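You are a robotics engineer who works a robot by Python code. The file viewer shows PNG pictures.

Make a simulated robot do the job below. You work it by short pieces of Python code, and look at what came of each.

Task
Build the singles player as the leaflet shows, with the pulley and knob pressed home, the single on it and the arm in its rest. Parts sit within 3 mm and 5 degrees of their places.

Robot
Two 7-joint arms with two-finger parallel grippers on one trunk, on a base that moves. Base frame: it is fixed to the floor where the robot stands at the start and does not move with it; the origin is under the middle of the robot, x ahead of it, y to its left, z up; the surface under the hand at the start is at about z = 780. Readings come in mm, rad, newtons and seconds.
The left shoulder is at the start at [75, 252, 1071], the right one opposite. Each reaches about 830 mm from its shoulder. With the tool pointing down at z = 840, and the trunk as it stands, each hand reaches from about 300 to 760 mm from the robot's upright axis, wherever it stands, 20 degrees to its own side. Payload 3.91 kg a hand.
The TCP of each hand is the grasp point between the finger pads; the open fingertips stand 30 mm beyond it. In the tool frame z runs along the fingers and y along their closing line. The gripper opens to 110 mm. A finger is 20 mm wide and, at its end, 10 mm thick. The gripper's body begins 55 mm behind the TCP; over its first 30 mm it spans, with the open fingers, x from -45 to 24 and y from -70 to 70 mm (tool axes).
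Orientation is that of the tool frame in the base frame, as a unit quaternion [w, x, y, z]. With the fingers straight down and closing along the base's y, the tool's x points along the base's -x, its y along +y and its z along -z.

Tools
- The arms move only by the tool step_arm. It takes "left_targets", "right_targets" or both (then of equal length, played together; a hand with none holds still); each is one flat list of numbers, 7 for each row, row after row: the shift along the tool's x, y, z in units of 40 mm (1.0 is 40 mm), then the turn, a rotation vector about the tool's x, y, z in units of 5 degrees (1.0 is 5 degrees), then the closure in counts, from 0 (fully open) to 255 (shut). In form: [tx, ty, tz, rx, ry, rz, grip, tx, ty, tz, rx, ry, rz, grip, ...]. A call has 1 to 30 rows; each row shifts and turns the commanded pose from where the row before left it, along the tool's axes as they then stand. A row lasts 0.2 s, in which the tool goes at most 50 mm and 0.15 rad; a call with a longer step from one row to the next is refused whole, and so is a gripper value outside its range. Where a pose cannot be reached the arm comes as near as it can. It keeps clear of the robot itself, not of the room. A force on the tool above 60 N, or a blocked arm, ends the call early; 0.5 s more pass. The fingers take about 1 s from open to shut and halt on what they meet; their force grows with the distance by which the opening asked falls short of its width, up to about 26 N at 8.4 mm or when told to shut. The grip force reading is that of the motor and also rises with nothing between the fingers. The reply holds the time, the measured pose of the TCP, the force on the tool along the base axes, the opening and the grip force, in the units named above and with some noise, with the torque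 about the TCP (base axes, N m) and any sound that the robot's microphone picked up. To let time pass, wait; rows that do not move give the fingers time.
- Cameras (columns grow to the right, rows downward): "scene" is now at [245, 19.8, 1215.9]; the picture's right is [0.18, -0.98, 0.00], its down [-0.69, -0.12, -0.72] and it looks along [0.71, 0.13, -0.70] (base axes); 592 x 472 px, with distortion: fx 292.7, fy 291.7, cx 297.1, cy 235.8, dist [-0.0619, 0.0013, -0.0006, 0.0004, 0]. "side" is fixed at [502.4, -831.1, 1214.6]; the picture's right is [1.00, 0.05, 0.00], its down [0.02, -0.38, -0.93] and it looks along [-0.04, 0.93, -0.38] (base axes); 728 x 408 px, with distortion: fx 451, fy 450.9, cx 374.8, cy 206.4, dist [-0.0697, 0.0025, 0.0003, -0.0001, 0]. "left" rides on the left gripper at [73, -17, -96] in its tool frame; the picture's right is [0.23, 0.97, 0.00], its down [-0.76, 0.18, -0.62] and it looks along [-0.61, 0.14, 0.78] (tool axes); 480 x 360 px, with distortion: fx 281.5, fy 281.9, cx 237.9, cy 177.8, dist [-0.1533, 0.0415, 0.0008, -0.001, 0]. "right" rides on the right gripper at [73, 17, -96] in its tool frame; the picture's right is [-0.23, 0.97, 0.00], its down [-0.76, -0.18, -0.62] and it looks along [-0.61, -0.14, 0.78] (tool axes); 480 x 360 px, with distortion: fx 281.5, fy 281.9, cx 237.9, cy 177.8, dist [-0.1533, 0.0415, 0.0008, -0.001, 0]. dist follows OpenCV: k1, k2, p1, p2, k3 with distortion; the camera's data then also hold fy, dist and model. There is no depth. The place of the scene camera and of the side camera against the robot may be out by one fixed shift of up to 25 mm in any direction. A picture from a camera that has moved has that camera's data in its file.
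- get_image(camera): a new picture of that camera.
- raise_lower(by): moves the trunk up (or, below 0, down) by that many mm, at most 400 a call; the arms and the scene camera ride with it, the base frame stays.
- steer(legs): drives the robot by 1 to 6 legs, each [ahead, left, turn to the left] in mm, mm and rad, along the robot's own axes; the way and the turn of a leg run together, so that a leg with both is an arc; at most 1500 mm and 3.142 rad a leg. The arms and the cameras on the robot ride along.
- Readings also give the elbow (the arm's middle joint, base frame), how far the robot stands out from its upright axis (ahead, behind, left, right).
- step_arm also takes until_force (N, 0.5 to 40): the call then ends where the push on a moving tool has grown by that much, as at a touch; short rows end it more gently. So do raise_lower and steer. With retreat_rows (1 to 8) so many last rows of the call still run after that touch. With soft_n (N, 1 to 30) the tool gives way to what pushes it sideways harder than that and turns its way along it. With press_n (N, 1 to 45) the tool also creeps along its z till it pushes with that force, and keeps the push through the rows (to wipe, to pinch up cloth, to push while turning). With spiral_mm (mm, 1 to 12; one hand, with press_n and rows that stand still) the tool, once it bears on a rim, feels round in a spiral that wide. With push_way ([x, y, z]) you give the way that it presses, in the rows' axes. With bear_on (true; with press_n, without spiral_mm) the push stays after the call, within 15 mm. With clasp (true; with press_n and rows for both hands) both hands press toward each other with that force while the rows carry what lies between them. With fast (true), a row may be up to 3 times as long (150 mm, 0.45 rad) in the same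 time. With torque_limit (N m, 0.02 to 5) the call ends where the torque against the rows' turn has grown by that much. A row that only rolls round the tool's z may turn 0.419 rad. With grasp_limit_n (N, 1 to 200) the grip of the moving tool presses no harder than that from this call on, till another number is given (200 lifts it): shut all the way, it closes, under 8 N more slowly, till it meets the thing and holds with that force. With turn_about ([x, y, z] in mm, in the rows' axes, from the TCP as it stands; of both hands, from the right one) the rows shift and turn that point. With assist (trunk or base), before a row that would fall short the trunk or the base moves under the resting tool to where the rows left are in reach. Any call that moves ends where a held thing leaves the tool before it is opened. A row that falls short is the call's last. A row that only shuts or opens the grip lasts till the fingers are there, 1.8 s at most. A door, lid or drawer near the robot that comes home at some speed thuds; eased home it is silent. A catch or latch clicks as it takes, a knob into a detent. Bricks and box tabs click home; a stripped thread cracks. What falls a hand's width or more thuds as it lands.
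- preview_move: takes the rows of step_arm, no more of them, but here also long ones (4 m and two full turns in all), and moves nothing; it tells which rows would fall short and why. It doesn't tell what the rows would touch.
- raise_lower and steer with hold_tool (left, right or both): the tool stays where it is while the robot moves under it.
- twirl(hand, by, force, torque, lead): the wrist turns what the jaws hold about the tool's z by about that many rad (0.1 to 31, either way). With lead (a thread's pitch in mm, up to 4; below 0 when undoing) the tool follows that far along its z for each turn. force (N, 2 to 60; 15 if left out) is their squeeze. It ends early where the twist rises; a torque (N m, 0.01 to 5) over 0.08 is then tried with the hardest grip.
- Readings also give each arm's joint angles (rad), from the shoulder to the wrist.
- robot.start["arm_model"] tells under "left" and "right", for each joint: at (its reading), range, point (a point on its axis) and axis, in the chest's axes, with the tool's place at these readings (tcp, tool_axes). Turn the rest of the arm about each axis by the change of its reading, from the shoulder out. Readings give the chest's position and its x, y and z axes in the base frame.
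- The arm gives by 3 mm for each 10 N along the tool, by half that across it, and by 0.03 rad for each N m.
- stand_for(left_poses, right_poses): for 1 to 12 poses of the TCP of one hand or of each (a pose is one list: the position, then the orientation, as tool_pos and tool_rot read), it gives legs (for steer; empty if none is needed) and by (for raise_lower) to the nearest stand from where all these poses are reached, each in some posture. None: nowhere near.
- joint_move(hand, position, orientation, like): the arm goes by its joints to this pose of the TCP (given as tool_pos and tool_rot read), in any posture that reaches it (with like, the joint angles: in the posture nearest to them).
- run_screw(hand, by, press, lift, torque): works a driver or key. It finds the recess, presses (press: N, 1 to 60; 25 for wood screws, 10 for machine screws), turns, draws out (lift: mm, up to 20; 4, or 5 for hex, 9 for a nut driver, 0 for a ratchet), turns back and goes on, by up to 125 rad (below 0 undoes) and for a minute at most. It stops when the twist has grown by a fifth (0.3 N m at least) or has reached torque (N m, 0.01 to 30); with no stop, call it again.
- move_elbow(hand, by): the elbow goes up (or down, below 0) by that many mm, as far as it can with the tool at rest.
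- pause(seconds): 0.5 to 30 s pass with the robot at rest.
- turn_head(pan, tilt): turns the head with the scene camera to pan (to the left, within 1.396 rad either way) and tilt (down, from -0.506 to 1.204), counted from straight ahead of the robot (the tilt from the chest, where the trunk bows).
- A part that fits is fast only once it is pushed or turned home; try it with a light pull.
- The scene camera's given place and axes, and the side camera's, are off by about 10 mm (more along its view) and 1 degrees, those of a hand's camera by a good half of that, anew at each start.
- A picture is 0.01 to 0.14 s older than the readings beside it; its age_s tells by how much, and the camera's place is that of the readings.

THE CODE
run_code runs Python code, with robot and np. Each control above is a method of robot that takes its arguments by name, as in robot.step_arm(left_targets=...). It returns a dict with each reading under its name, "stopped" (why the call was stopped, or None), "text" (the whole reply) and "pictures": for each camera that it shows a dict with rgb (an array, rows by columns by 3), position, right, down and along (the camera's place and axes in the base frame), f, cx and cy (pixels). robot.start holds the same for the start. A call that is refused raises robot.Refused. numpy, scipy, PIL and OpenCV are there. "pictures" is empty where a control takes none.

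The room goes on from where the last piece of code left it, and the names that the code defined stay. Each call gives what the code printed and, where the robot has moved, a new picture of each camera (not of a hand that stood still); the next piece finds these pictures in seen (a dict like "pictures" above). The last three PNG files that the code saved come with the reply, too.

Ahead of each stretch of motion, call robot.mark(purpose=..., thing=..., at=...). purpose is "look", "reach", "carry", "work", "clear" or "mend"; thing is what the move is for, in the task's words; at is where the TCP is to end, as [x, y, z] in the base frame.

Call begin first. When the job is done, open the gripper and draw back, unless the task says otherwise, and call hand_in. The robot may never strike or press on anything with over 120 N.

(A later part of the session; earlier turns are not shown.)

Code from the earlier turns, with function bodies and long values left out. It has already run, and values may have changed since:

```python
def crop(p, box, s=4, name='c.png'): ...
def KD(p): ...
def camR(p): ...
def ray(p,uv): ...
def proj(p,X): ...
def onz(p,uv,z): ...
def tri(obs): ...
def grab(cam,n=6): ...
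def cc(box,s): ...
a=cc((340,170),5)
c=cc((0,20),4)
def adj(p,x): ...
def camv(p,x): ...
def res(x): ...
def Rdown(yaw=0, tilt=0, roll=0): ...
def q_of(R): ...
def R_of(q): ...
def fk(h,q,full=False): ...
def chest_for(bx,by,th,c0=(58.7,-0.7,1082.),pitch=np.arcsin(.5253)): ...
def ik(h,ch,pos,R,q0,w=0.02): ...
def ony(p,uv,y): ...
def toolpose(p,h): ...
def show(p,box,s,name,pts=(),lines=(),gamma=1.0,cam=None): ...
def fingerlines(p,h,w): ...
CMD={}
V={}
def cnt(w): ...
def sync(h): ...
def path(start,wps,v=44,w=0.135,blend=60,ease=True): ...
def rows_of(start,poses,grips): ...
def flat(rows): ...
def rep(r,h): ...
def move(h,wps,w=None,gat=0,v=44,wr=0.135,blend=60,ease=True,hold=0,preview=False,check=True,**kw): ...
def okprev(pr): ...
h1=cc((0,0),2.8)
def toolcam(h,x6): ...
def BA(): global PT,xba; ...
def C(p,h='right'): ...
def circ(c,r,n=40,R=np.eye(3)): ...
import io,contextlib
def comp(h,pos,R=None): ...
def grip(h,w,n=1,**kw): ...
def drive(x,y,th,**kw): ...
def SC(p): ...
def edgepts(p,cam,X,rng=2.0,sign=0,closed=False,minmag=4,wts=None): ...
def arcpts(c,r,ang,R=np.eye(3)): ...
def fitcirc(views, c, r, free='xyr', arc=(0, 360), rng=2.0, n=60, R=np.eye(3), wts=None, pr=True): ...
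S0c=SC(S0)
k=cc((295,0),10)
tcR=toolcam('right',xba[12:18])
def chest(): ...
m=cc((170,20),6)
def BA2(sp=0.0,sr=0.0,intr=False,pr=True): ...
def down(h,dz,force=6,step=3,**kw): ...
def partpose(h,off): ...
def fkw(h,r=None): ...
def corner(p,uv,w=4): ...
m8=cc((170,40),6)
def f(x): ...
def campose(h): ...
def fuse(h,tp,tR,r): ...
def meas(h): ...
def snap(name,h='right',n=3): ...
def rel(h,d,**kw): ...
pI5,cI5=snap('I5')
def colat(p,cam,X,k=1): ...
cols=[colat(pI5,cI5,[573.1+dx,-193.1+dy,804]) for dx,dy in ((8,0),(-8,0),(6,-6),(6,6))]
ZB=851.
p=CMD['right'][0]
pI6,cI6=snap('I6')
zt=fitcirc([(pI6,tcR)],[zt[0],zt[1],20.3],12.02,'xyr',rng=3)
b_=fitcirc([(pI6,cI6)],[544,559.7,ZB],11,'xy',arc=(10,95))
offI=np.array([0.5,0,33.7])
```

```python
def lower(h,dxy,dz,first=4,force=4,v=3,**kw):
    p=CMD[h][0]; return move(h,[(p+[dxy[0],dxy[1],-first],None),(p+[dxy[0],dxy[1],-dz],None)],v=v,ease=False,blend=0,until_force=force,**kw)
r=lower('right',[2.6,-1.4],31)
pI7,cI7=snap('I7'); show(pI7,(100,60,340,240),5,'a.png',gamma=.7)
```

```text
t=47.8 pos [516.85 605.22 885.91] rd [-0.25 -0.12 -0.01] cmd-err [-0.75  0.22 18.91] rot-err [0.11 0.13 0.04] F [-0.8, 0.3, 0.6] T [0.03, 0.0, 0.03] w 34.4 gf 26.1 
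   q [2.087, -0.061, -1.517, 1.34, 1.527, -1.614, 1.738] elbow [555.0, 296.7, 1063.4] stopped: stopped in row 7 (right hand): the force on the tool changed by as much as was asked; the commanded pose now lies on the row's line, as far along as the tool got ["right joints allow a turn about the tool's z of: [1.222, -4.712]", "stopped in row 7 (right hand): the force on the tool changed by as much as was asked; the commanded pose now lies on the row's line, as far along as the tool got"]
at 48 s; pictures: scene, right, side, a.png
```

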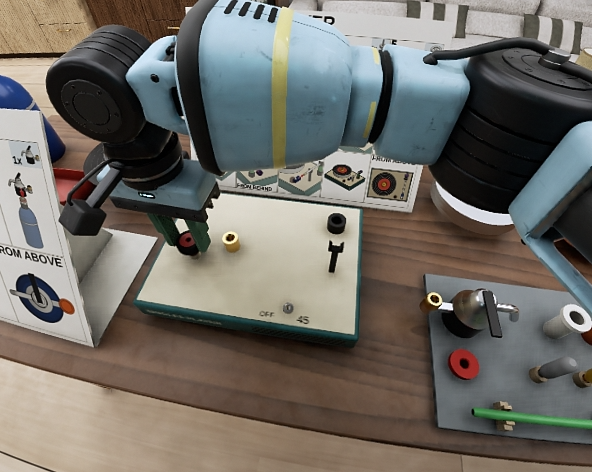

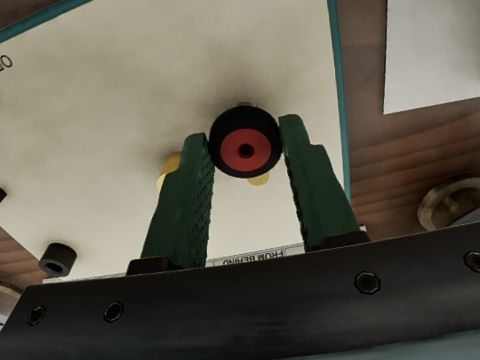

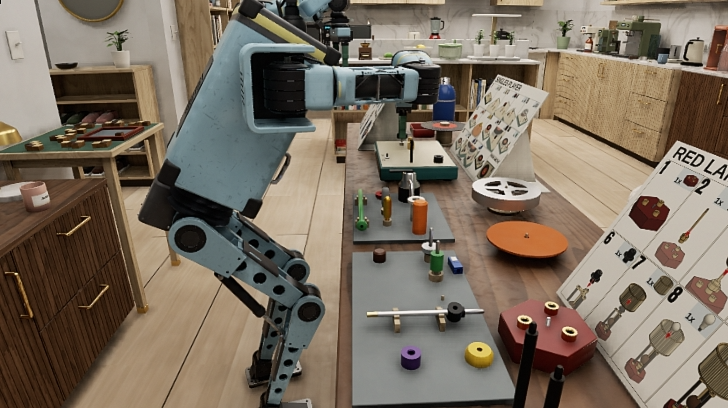

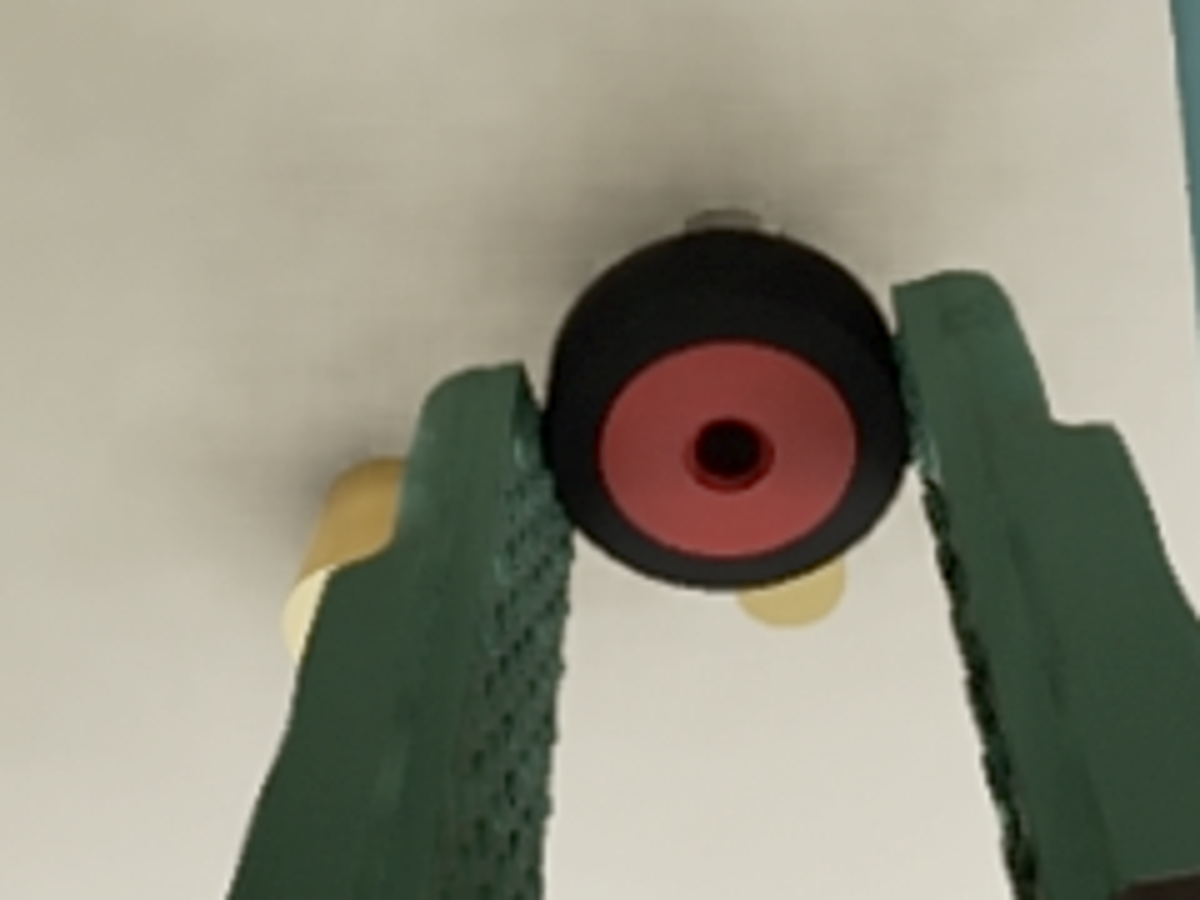

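```python
pu=fitcirc([(pI7,cI7)],[541.2,608.9,855],6.3,'xy',arc=(105,265))
cur=partpose('right',offI); tgt=pu[:2]+np.array([515.1-541.2,606.7-608.9]); print(cur,tgt)
dxy=np.clip(0.5*(tgt+np.array([515.2,606.3]))-cur[:2],-1.5,1.5); print(dxy)
r=lower('right',dxy*.8,19,first=1,force=5,v=2.5)
pI8,cI8=snap('I8'); show(pI8,(100,60,340,240),5,'a.png',gamma=.7)
```

```text
circle [541.04 608.6  855.     6.3 ] n 60 med 0.1
[516.27 605.25 852.22] [514.94 606.4 ]
[-1.2   1.09]
t=49.2 pos [516.74 606.05 881.87] rd [ 0.46  1.25 -0.17] cmd-err [ 0.86 -0.04 14.95] rot-err [ 0.03 -0.03 -0.02] F [-0.2, 0.4, -0.5] T [0.03, 0.02, -0.02] w 34.4 gf 25.8 
   q [2.077, -0.063, -1.52, 1.339, 1.517, -1.609, 1.738] elbow [554.8, 300.4, 1059.3] stopped: stopped in row 5 (right hand): the force on the tool changed by as much as was asked; the commanded pose now lies on the row's line, as far along as the tool got ["right joints allow a turn about the tool's z of: [1.222, -4.712]", "stopped in row 5 (right hand): the force on the tool changed by as much as was asked; the commanded pose now lies on the row's line, as far along as the tool got"]
at 49 s; pictures: scene, right, side, a.png
```

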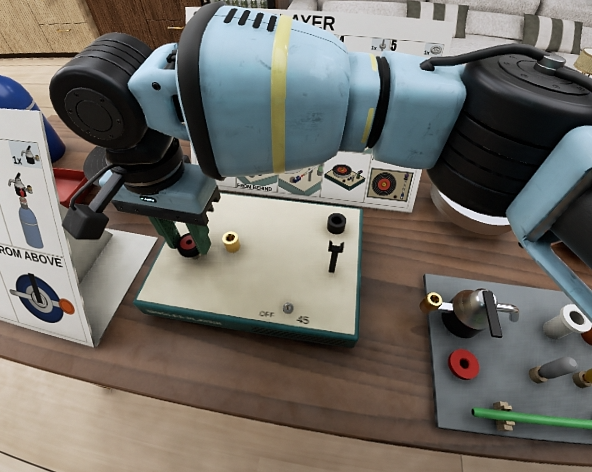

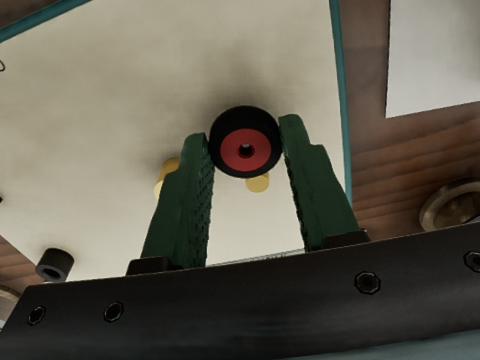

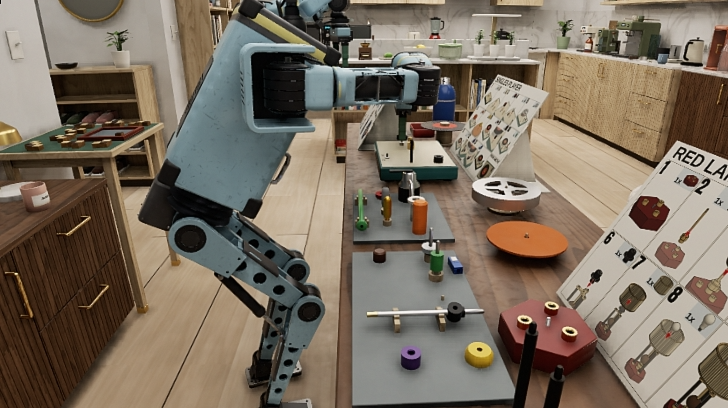

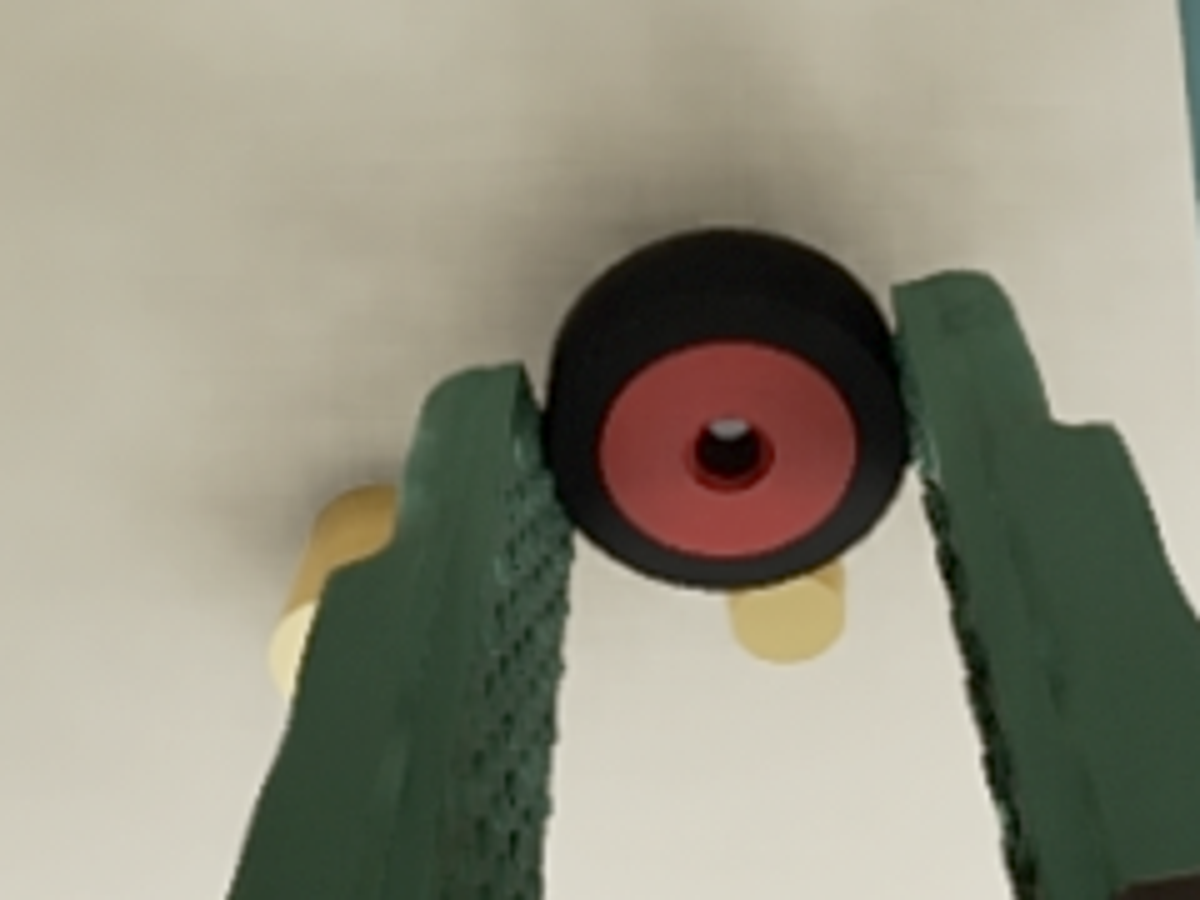

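```python
n5=cc((100,60),5)
pu=fitcirc([(pI8,cI8)],[541.2,608.9,855],6.3,'xy',arc=(80,280))
cur=partpose('right',offI); tgt=pu[:2]+np.array([515.1-541.2,606.7-608.9]); tip=onz(cI8,n5(727,439),856)-[2.1,0,0]; print(cur,tgt,tip)
dxy=np.clip(0.5*(tgt+tip[:2])-cur[:2],-1.2,1.2); print(dxy)
r=lower('right',dxy,14,first=1,force=9,v=2.5)
pI9,cI9=snap('I9'); show(pI9,(100,60,340,240),5,'a.png',gamma=.7)
```

```text
circle [542.75 608.79 855.     6.3 ] n 60 med 0.1
[516.18 606.1  848.17] [516.65 606.59] [515.59 605.88 856.  ]
[-0.07  0.13]
t=51.2 pos [516.14 606.3  871.42] rd [-0.04  0.6  -0.12] cmd-err [-0.53  0.12  3.56] rot-err [-0.04 -0.03 -0.01] F [-0.4, 0.6, 1.0] T [0.0, 0.01, -0.05] w 34.4 gf 25.8 
   q [2.059, -0.063, -1.529, 1.337, 1.501, -1.599, 1.738] elbow [554.0, 299.5, 1052.5] stopped: stopped in row 6 (right hand): the force on the tool changed by as much as was asked; the commanded pose now lies on the row's line, as far along as the tool got ["right joints allow a turn about the tool's z of: [1.222, -4.712]", "stopped in row 6 (right hand): the force on the tool changed by as much as was asked; the commanded pose now lies on the row's line, as far along as the tool got"]
at 51 s; pictures: scene, right, side, a.png
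```

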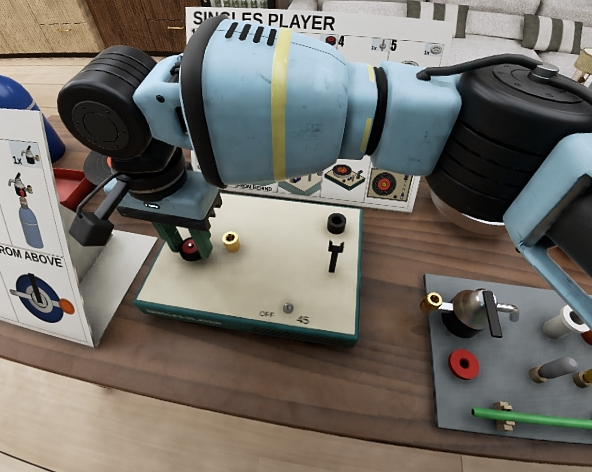

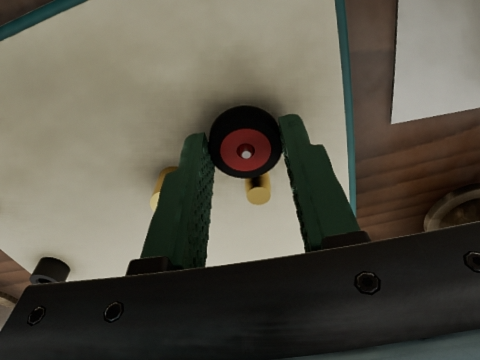

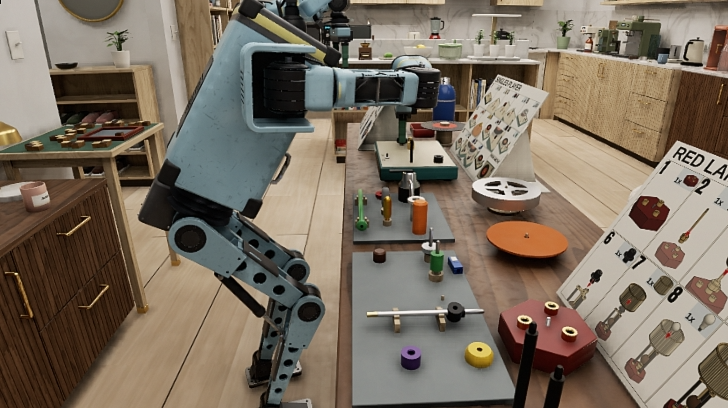

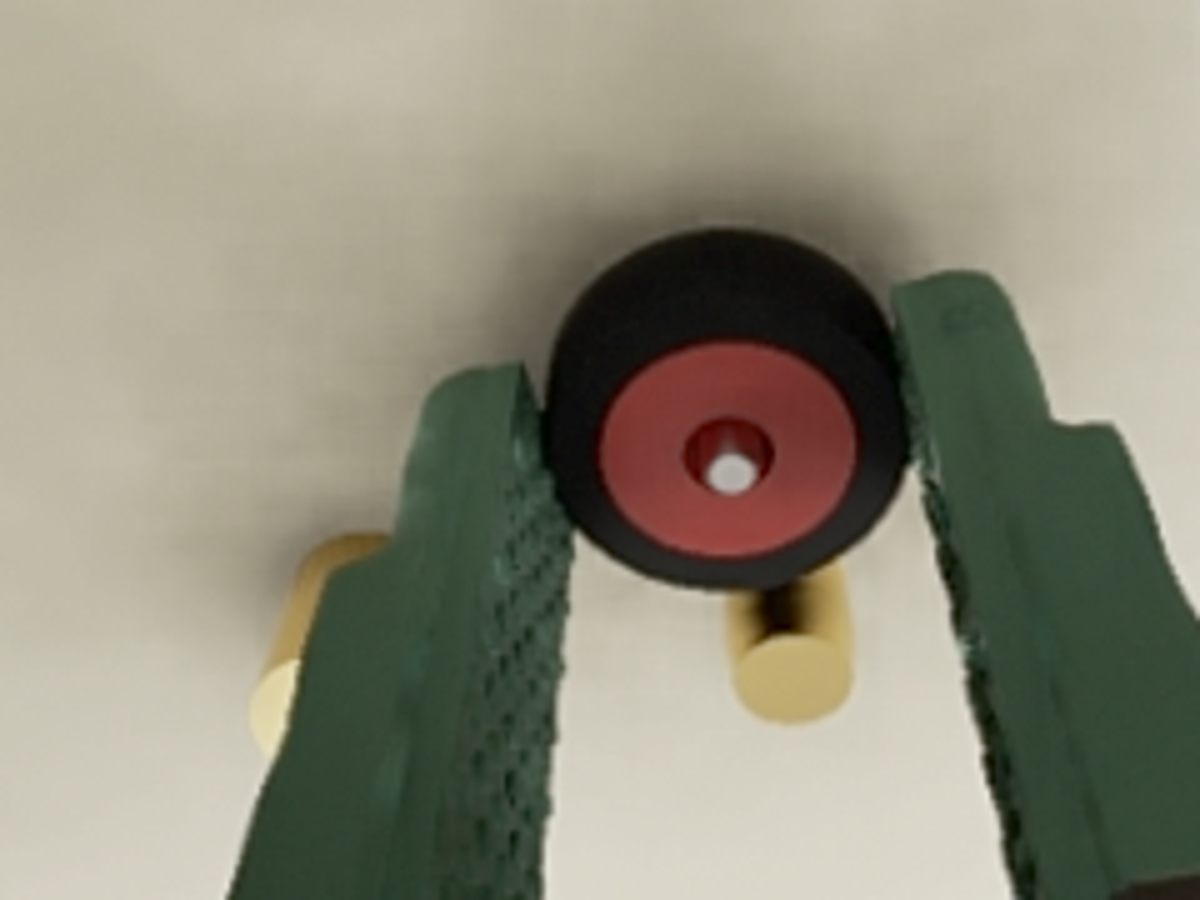

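```python
X,_=tri([(C(V['R0']),c(732,516)),(C(V['R1']),h1(962,130)),(S0c,a(303,537))]); print(X,_)
fl=fitcirc([(V['R0'],C(V['R0'])),(V['R1'],C(V['R1']))],X,15,'xyzr',arc=(-140,140))
robot.mark(purpose='clear',thing='idler wheel',at=[516,606,950])
r=grip('right',46)
robot.mark(purpose='reach',thing='spindle',at=[566,-93,860])
p=CMD['right'][0]
r=move('right',[(p+[0,0,80],None),([610,420,970],Rdown(-5)),([635,130,970],Rdown(-25)),([567,-88,955],Rdown(-45)),([566,-92.7,900],None)],w=30,gat=5,blend=[40,100,100,40])
pS,cS=snap('P1')
fl1=fitcirc([(pS,cS)],fl[:3],fl[3],'xyr',arc=(-150,150),rng=4)
show(pS,(150,30,350,190),6,'a.png',cam=cS,lines=[circ(fl1[:3],fl1[3])],pts=[[566,-92.7,857.5]],gamma=.9)
s,sc=snap('S6','scene'); crop(s,(150,200,270,290),9,'b.png')
```

```text
[565.99 -92.81 821.91] [array([-0. , -0.1]), array([0.1, 0.1]), array([-0., -0.])]
circle [566.52 -92.86 822.14  16.05] n 120 med 0.1
t=51.9 pos [517.33 605.99 871.47] rd [0.67 0.91 0.73] cmd-err [ 1.18 -0.31  0.05] rot-err [-0.05  0.04  0.03] F [-0.1, -0.7, -0.5] T [0.01, 0.02, 0.03] w 46.1 gf 0.1 
   q [2.059, -0.065, -1.529, 1.333, 1.501, -1.6, 1.735] elbow [554.0, 299.5, 1052.5] stopped: None ["right joints allow a turn about the tool's z of: [1.222, -4.712]"]
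t=56.4 pos [564.53 -95.1  900.9 ] rd [ 0.07  0.4  -0.3 ] cmd-err [-1.47 -2.4   0.9 ] rot-err [-0.22 -0.19 -0.1 ] F [-0.8, 1.0, -0.4] T [-0.01, -0.02, 0.0] w 30.3 gf 0.1 
   q [2.084, 2.028, -1.494, 2.108, 1.602, -1.599, 1.26] elbow [277.8, -206.8, 1081.1] stopped: None ["right joints allow a turn about the tool's z of: [1.745, -4.189]"]
circle [566.44 -92.51 822.14  15.99] n 60 med 0.1
at 56 s; pictures: scene, right, side, a.png, b.png
```

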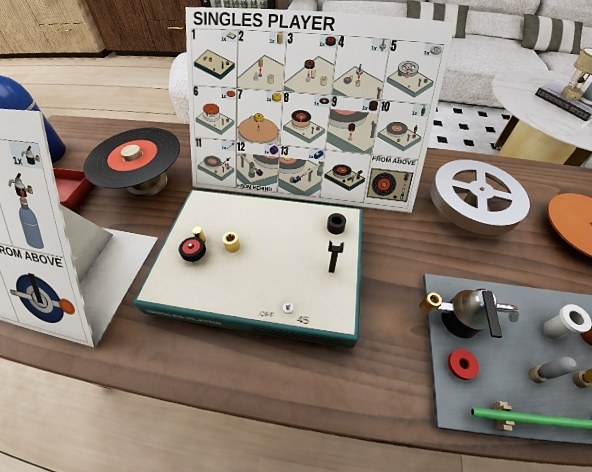

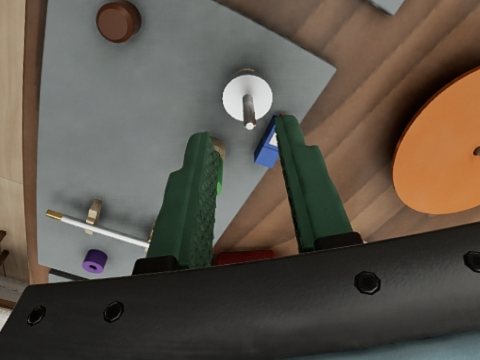

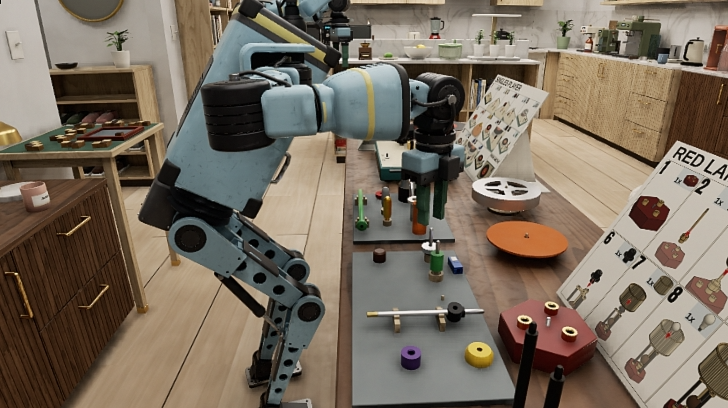

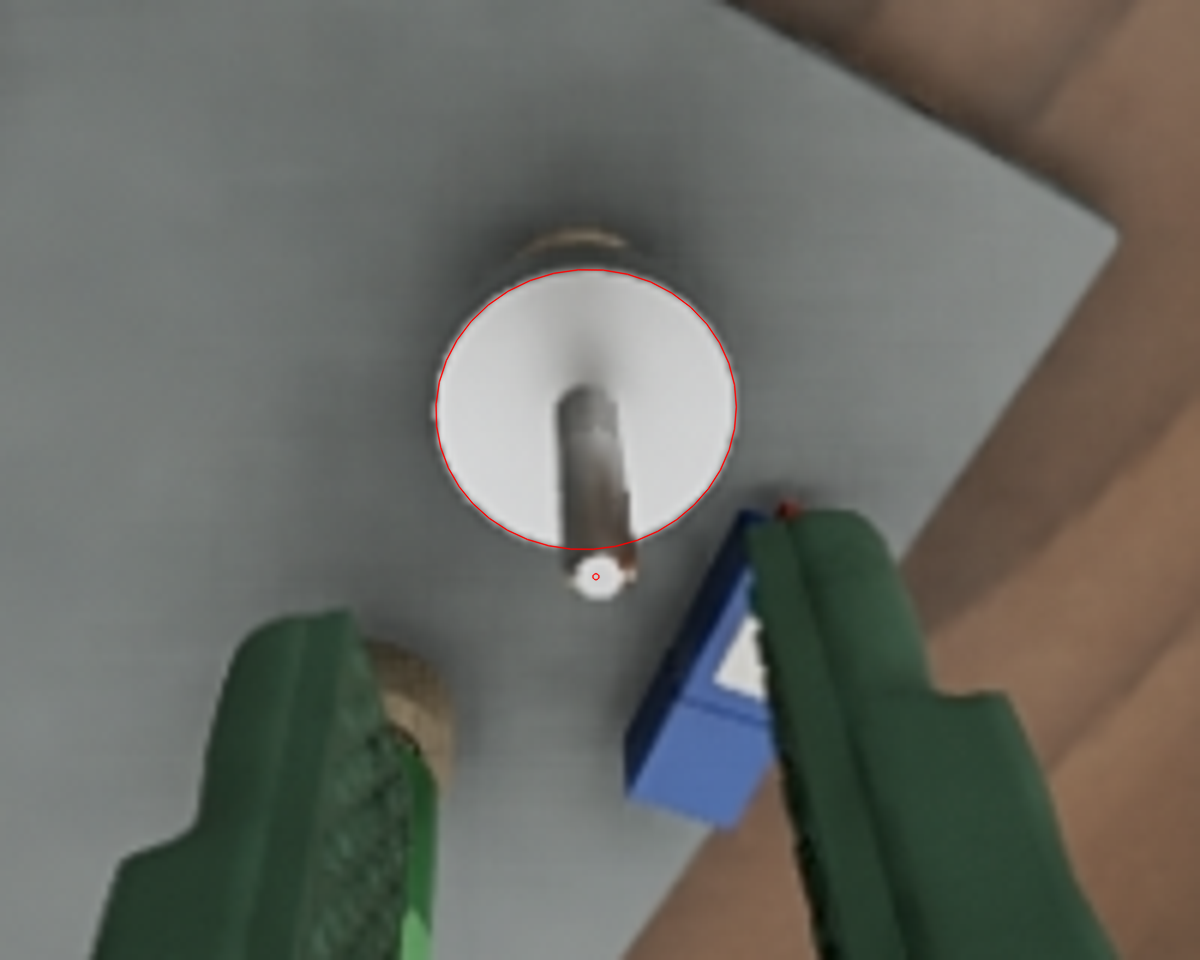

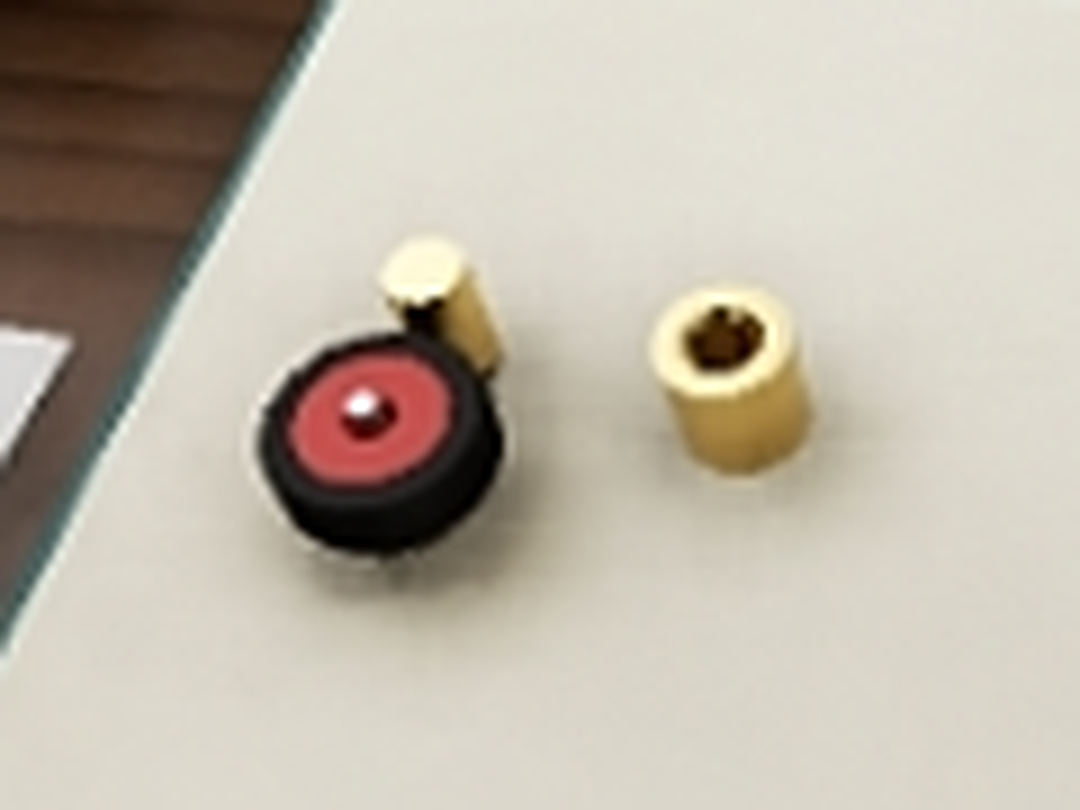

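```python
def fitok(p,cam,c,r,tol=3,**kw):
    with contextlib.redirect_stdout(io.StringIO()) as so: z=fitcirc([(p,cam)],c,r,'xy',rng=4,**kw)
    t=so.getvalue(); print(t.strip()); n=int(t.split(' n ')[1].split()[0]); med=float(t.split('med')[1])
    return z,(n>=35 and med<.25 and np.linalg.norm(z[:2]-p['tool'][0][:2])<tol)
r=move('right',[comp('right',[566.1,-92.9,885],Rdown(-45)),comp('right',[566.1,-92.9,857.5],Rdown(-45))],v=16,blend=0)
pS,cS=snap('P2'); z,ok=fitok(pS,cS,fl[:3],16,arc=(-120,120))
if ok:
    r=grip('right',0); pS,cS=snap('P3')
    ft=fitcirc([(pS,tcR)],[0,0,pS['tool'][0][2]-822.1],16,'xy',arc=(-70,70),rng=4)
show(pS,(170,60,320,200),7,'a.png')
```

```text
t=57.5 pos [566.64 -92.28 859.08] rd [-0.04  0.18 -0.48] cmd-err [-0.93 -1.78  2.48] rot-err [ 0.05 -0.28 -0.23] F [0.0, -0.1, -0.1] T [-0.01, 0.0, 0.02] w 30.3 gf 0.1 
   q [2.037, 2.016, -1.599, 2.103, 1.553, -1.459, 1.267] elbow [280.5, -205.9, 1079.5] stopped: None ["right joints allow a turn about the tool's z of: [1.745, -4.189]"]
circle [566.64 -92.45 822.14  16.  ] n 60 med 0.1
t=58.3 pos [566.6  -92.29 859.02] rd [-0.1   0.19 -0.52] cmd-err [-0.97 -1.79  2.42] rot-err [ 0.04 -0.28 -0.23] F [-0.5, 0.1, -0.3] T [-0.03, 0.01, 0.03] w 5.9 gf 26.0 
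   q [2.037, 2.016, -1.599, 2.103, 1.553, -1.459, 1.267] elbow [280.5, -205.9, 1079.5] stopped: None ["right joints allow a turn about the tool's z of: [1.745, -4.189]"]
circle [-0.25  0.05 36.92 16.  ] n 60 med 0.1
at 58 s; pictures: scene, right, side, a.png
```

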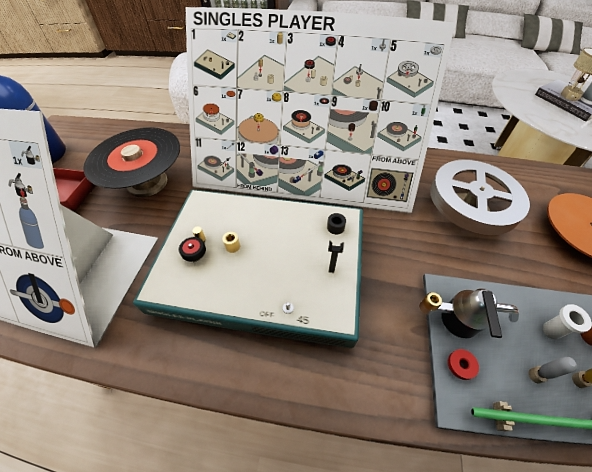

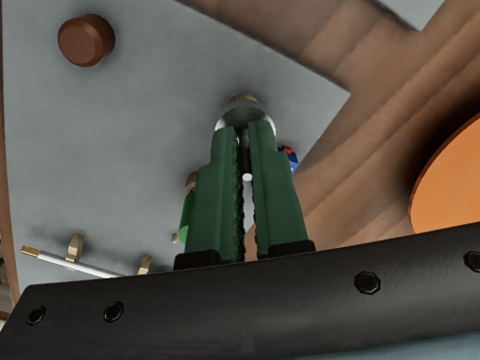

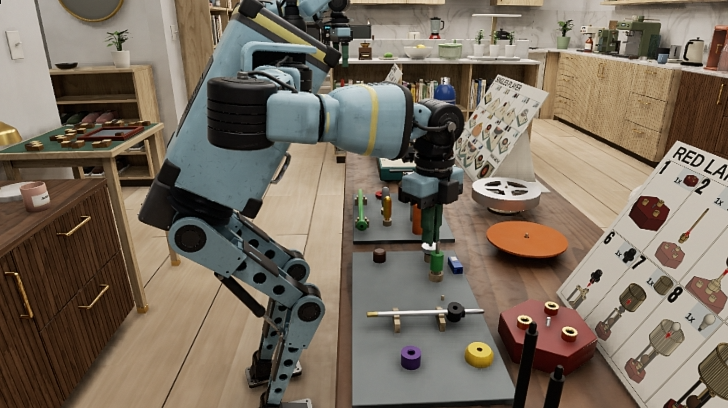

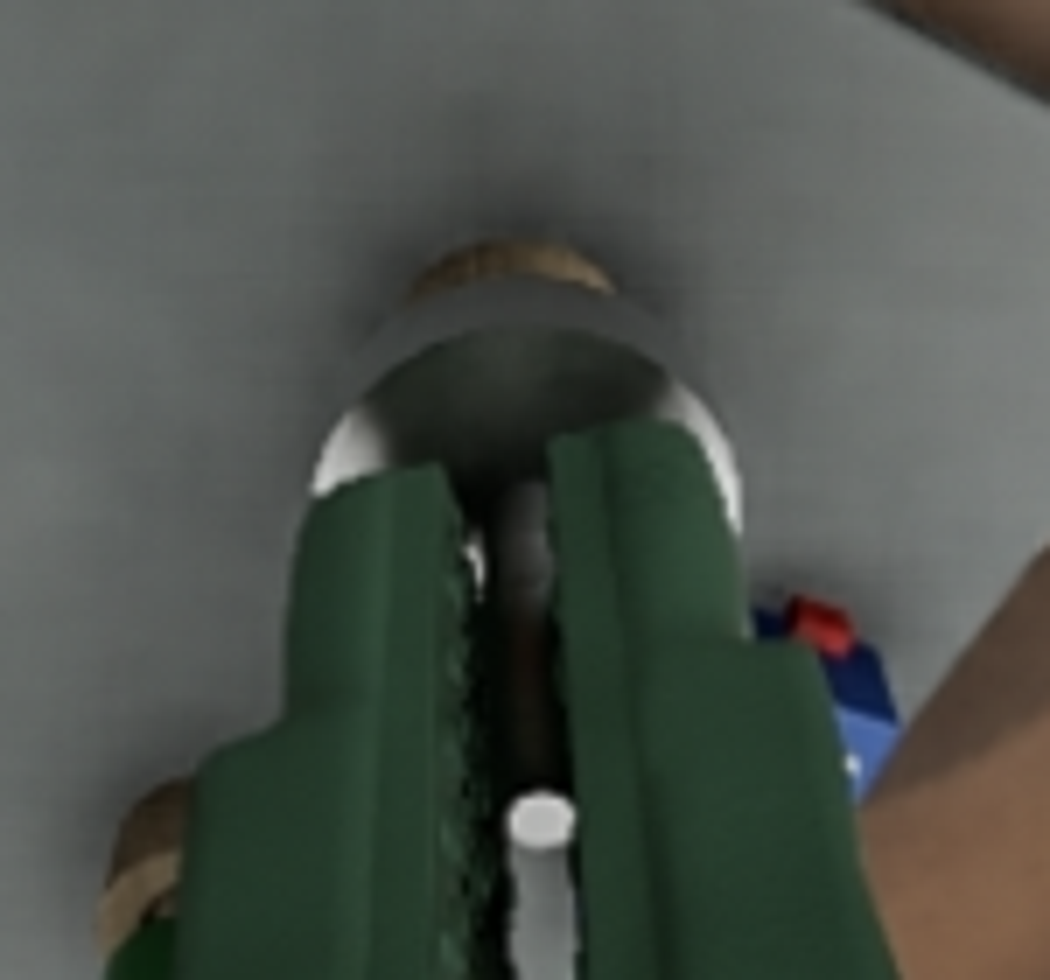

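```python
robot.mark(purpose='carry',thing='spindle',at=[544,559.7,898])
p=CMD['right'][0]; RS=pS['tool'][1]
r=move('right',[(p+[0,0,115],None),([635,130,985],Rdown(-20)),([605,430,990],Rdown(5)),([546,556,978],Rdown(18)),([544.7,559.7,930],None)],blend=[55,100,100,30])
pS,cS=snap('P4')
ft=fitcirc([(pS,tcR)],[0,0,36.9],16,'xy',arc=(-70,70),rng=3)
ii=fitcirc([(pS,cS)],[515.3,606.5,851],12,'xyr',rng=4)
pu=fitcirc([(pS,cS)],[541.2,608.9,855],6.3,'xyr',rng=4)
show(pS,(170,20,400,200),5,'a.png',cam=cS,lines=[circ([544,559.7,ZB],11),circ([544,559.7,831],11),circ(ii[:3],ii[3]),circ(pu[:3],pu[3])],gamma=.9)
s,sc=snap('S7','scene'); crop(s,(180,180,290,280),9,'b.png')
d_,dc=snap('D3','side'); crop(d_,(380,115,440,170),16,'c.png')
```

```text
t=62.9 pos [541.91 559.99 929.41] rd [0.09 0.11 0.09] cmd-err [-2.79  0.29 -0.59] rot-err [ 0.01 -0.07 -0.32] F [0.9, -0.6, -1.2] T [0.0, -0.01, -0.01] w 6.0 gf 25.8 
   q [2.138, 0.086, -1.468, 1.477, 1.58, -1.677, 1.475] elbow [577.6, 255.5, 1089.1] stopped: None ["right joints allow a turn about the tool's z of: [1.571, -4.363]"]
circle [-0.33  0.18 36.9  16.  ] n 60 med 0.09
circle [516.21 606.07 851.    12.11] n 60 med 0.09
circle [542.45 609.   855.     6.27] n 60 med 0.1
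at 63 s; pictures: scene, right, side, a.png, b.png, c.png
```

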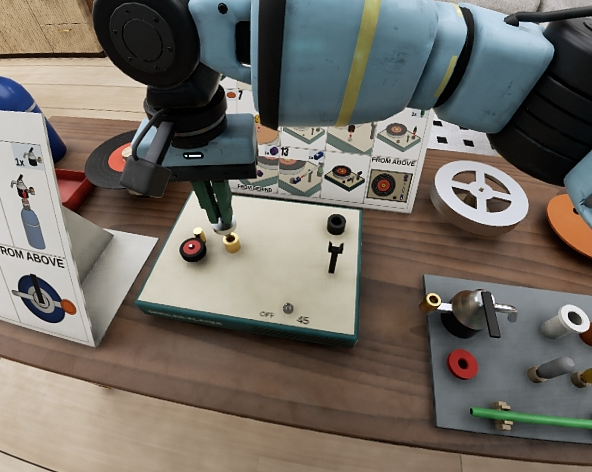

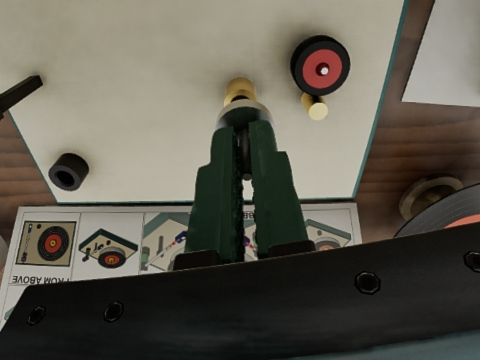

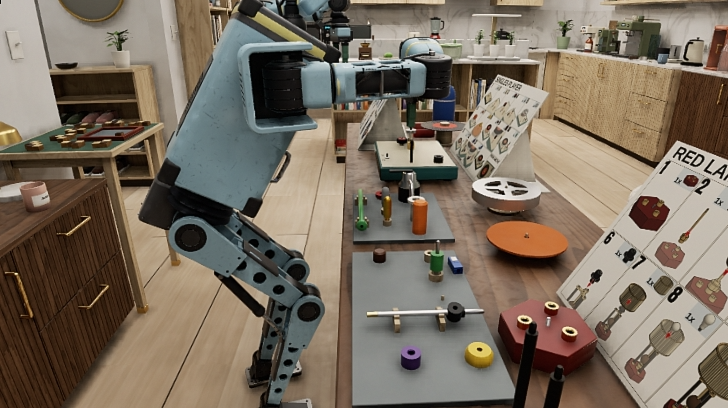

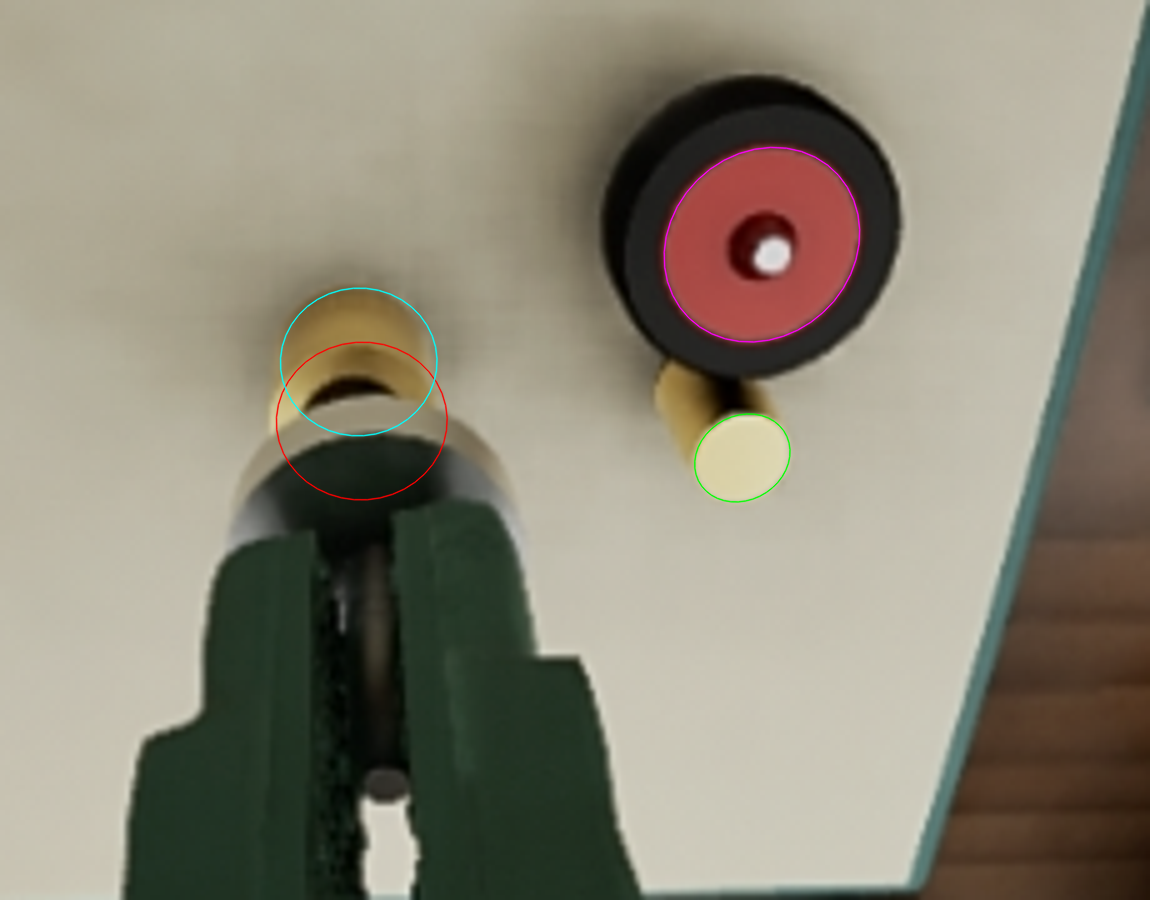

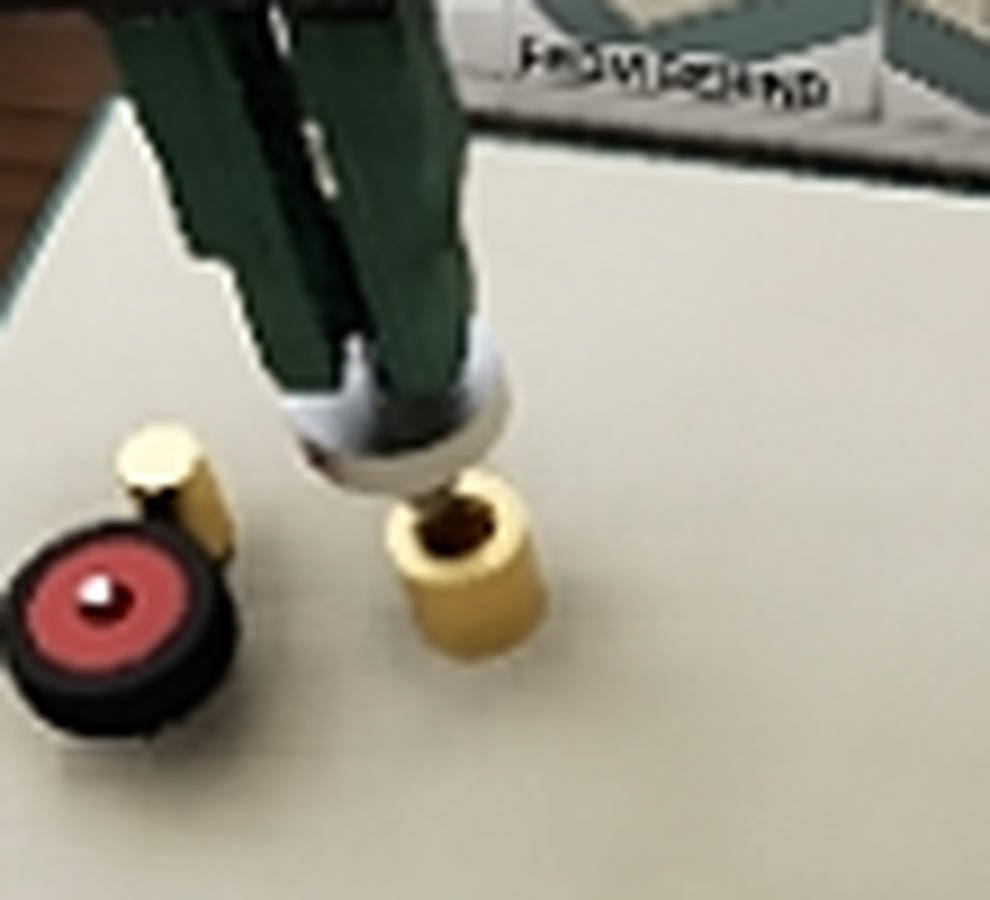

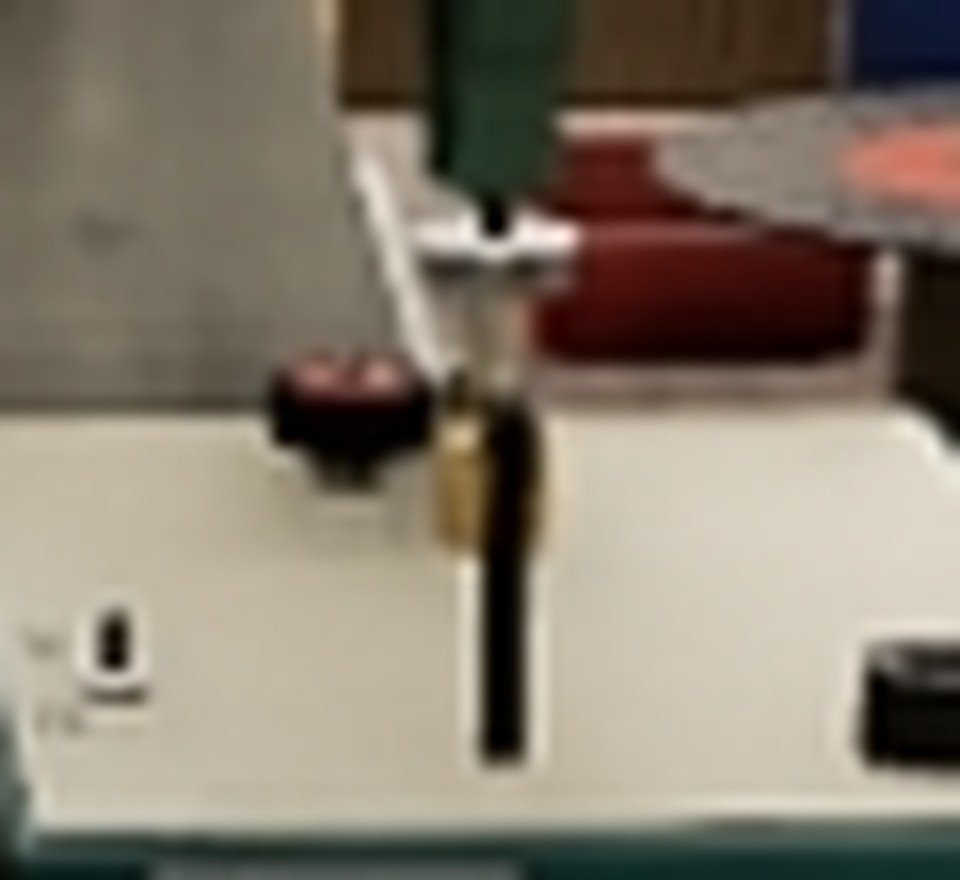

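```python
b_=fitcirc([(pS,cS)],[544.8,559.2,ZB],6.8,'xy',arc=(-45,45))
cur=partpose('right',[-.3,.2,68]); print(cur)
r=lower('right',(np.array([544.9,559.3])-cur[:2])*.75,36,first=5,force=8,v=3.5)
pS,cS=snap('P5')
s,sc=snap('S8','scene'); crop(s,(180,180,290,280),9,'b.png')
```

```text
circle [544.46 558.78 851.     6.8 ] n 58 med 0.09
[542.21 560.29 861.41]
t=65.8 pos [544.85 558.55 901.05] rd [ 0.55 -0.65 -1.05] cmd-err [-1.87 -0.41  7.05] rot-err [ 0.2   0.48 -0.23] F [-2.3, -0.4, 1.0] T [-0.03, 0.14, -0.02] w 6.0 gf 26.4 
   q [2.121, 0.099, -1.51, 1.482, 1.569, -1.625, 1.464] elbow [578.4, 253.1, 1073.4] stopped: stopped in row 11 (right hand): the force on the tool changed by as much as was asked; the commanded pose now lies on the row's line, as far along as the tool got ["right joints allow a turn about the tool's z of: [1.396, -4.363]", "stopped in row 11 (right hand): the force on the tool changed by as much as was asked; the commanded pose now lies on the row's line, as far along as the tool got"]
at 66 s; pictures: scene, right, side, b.png
```

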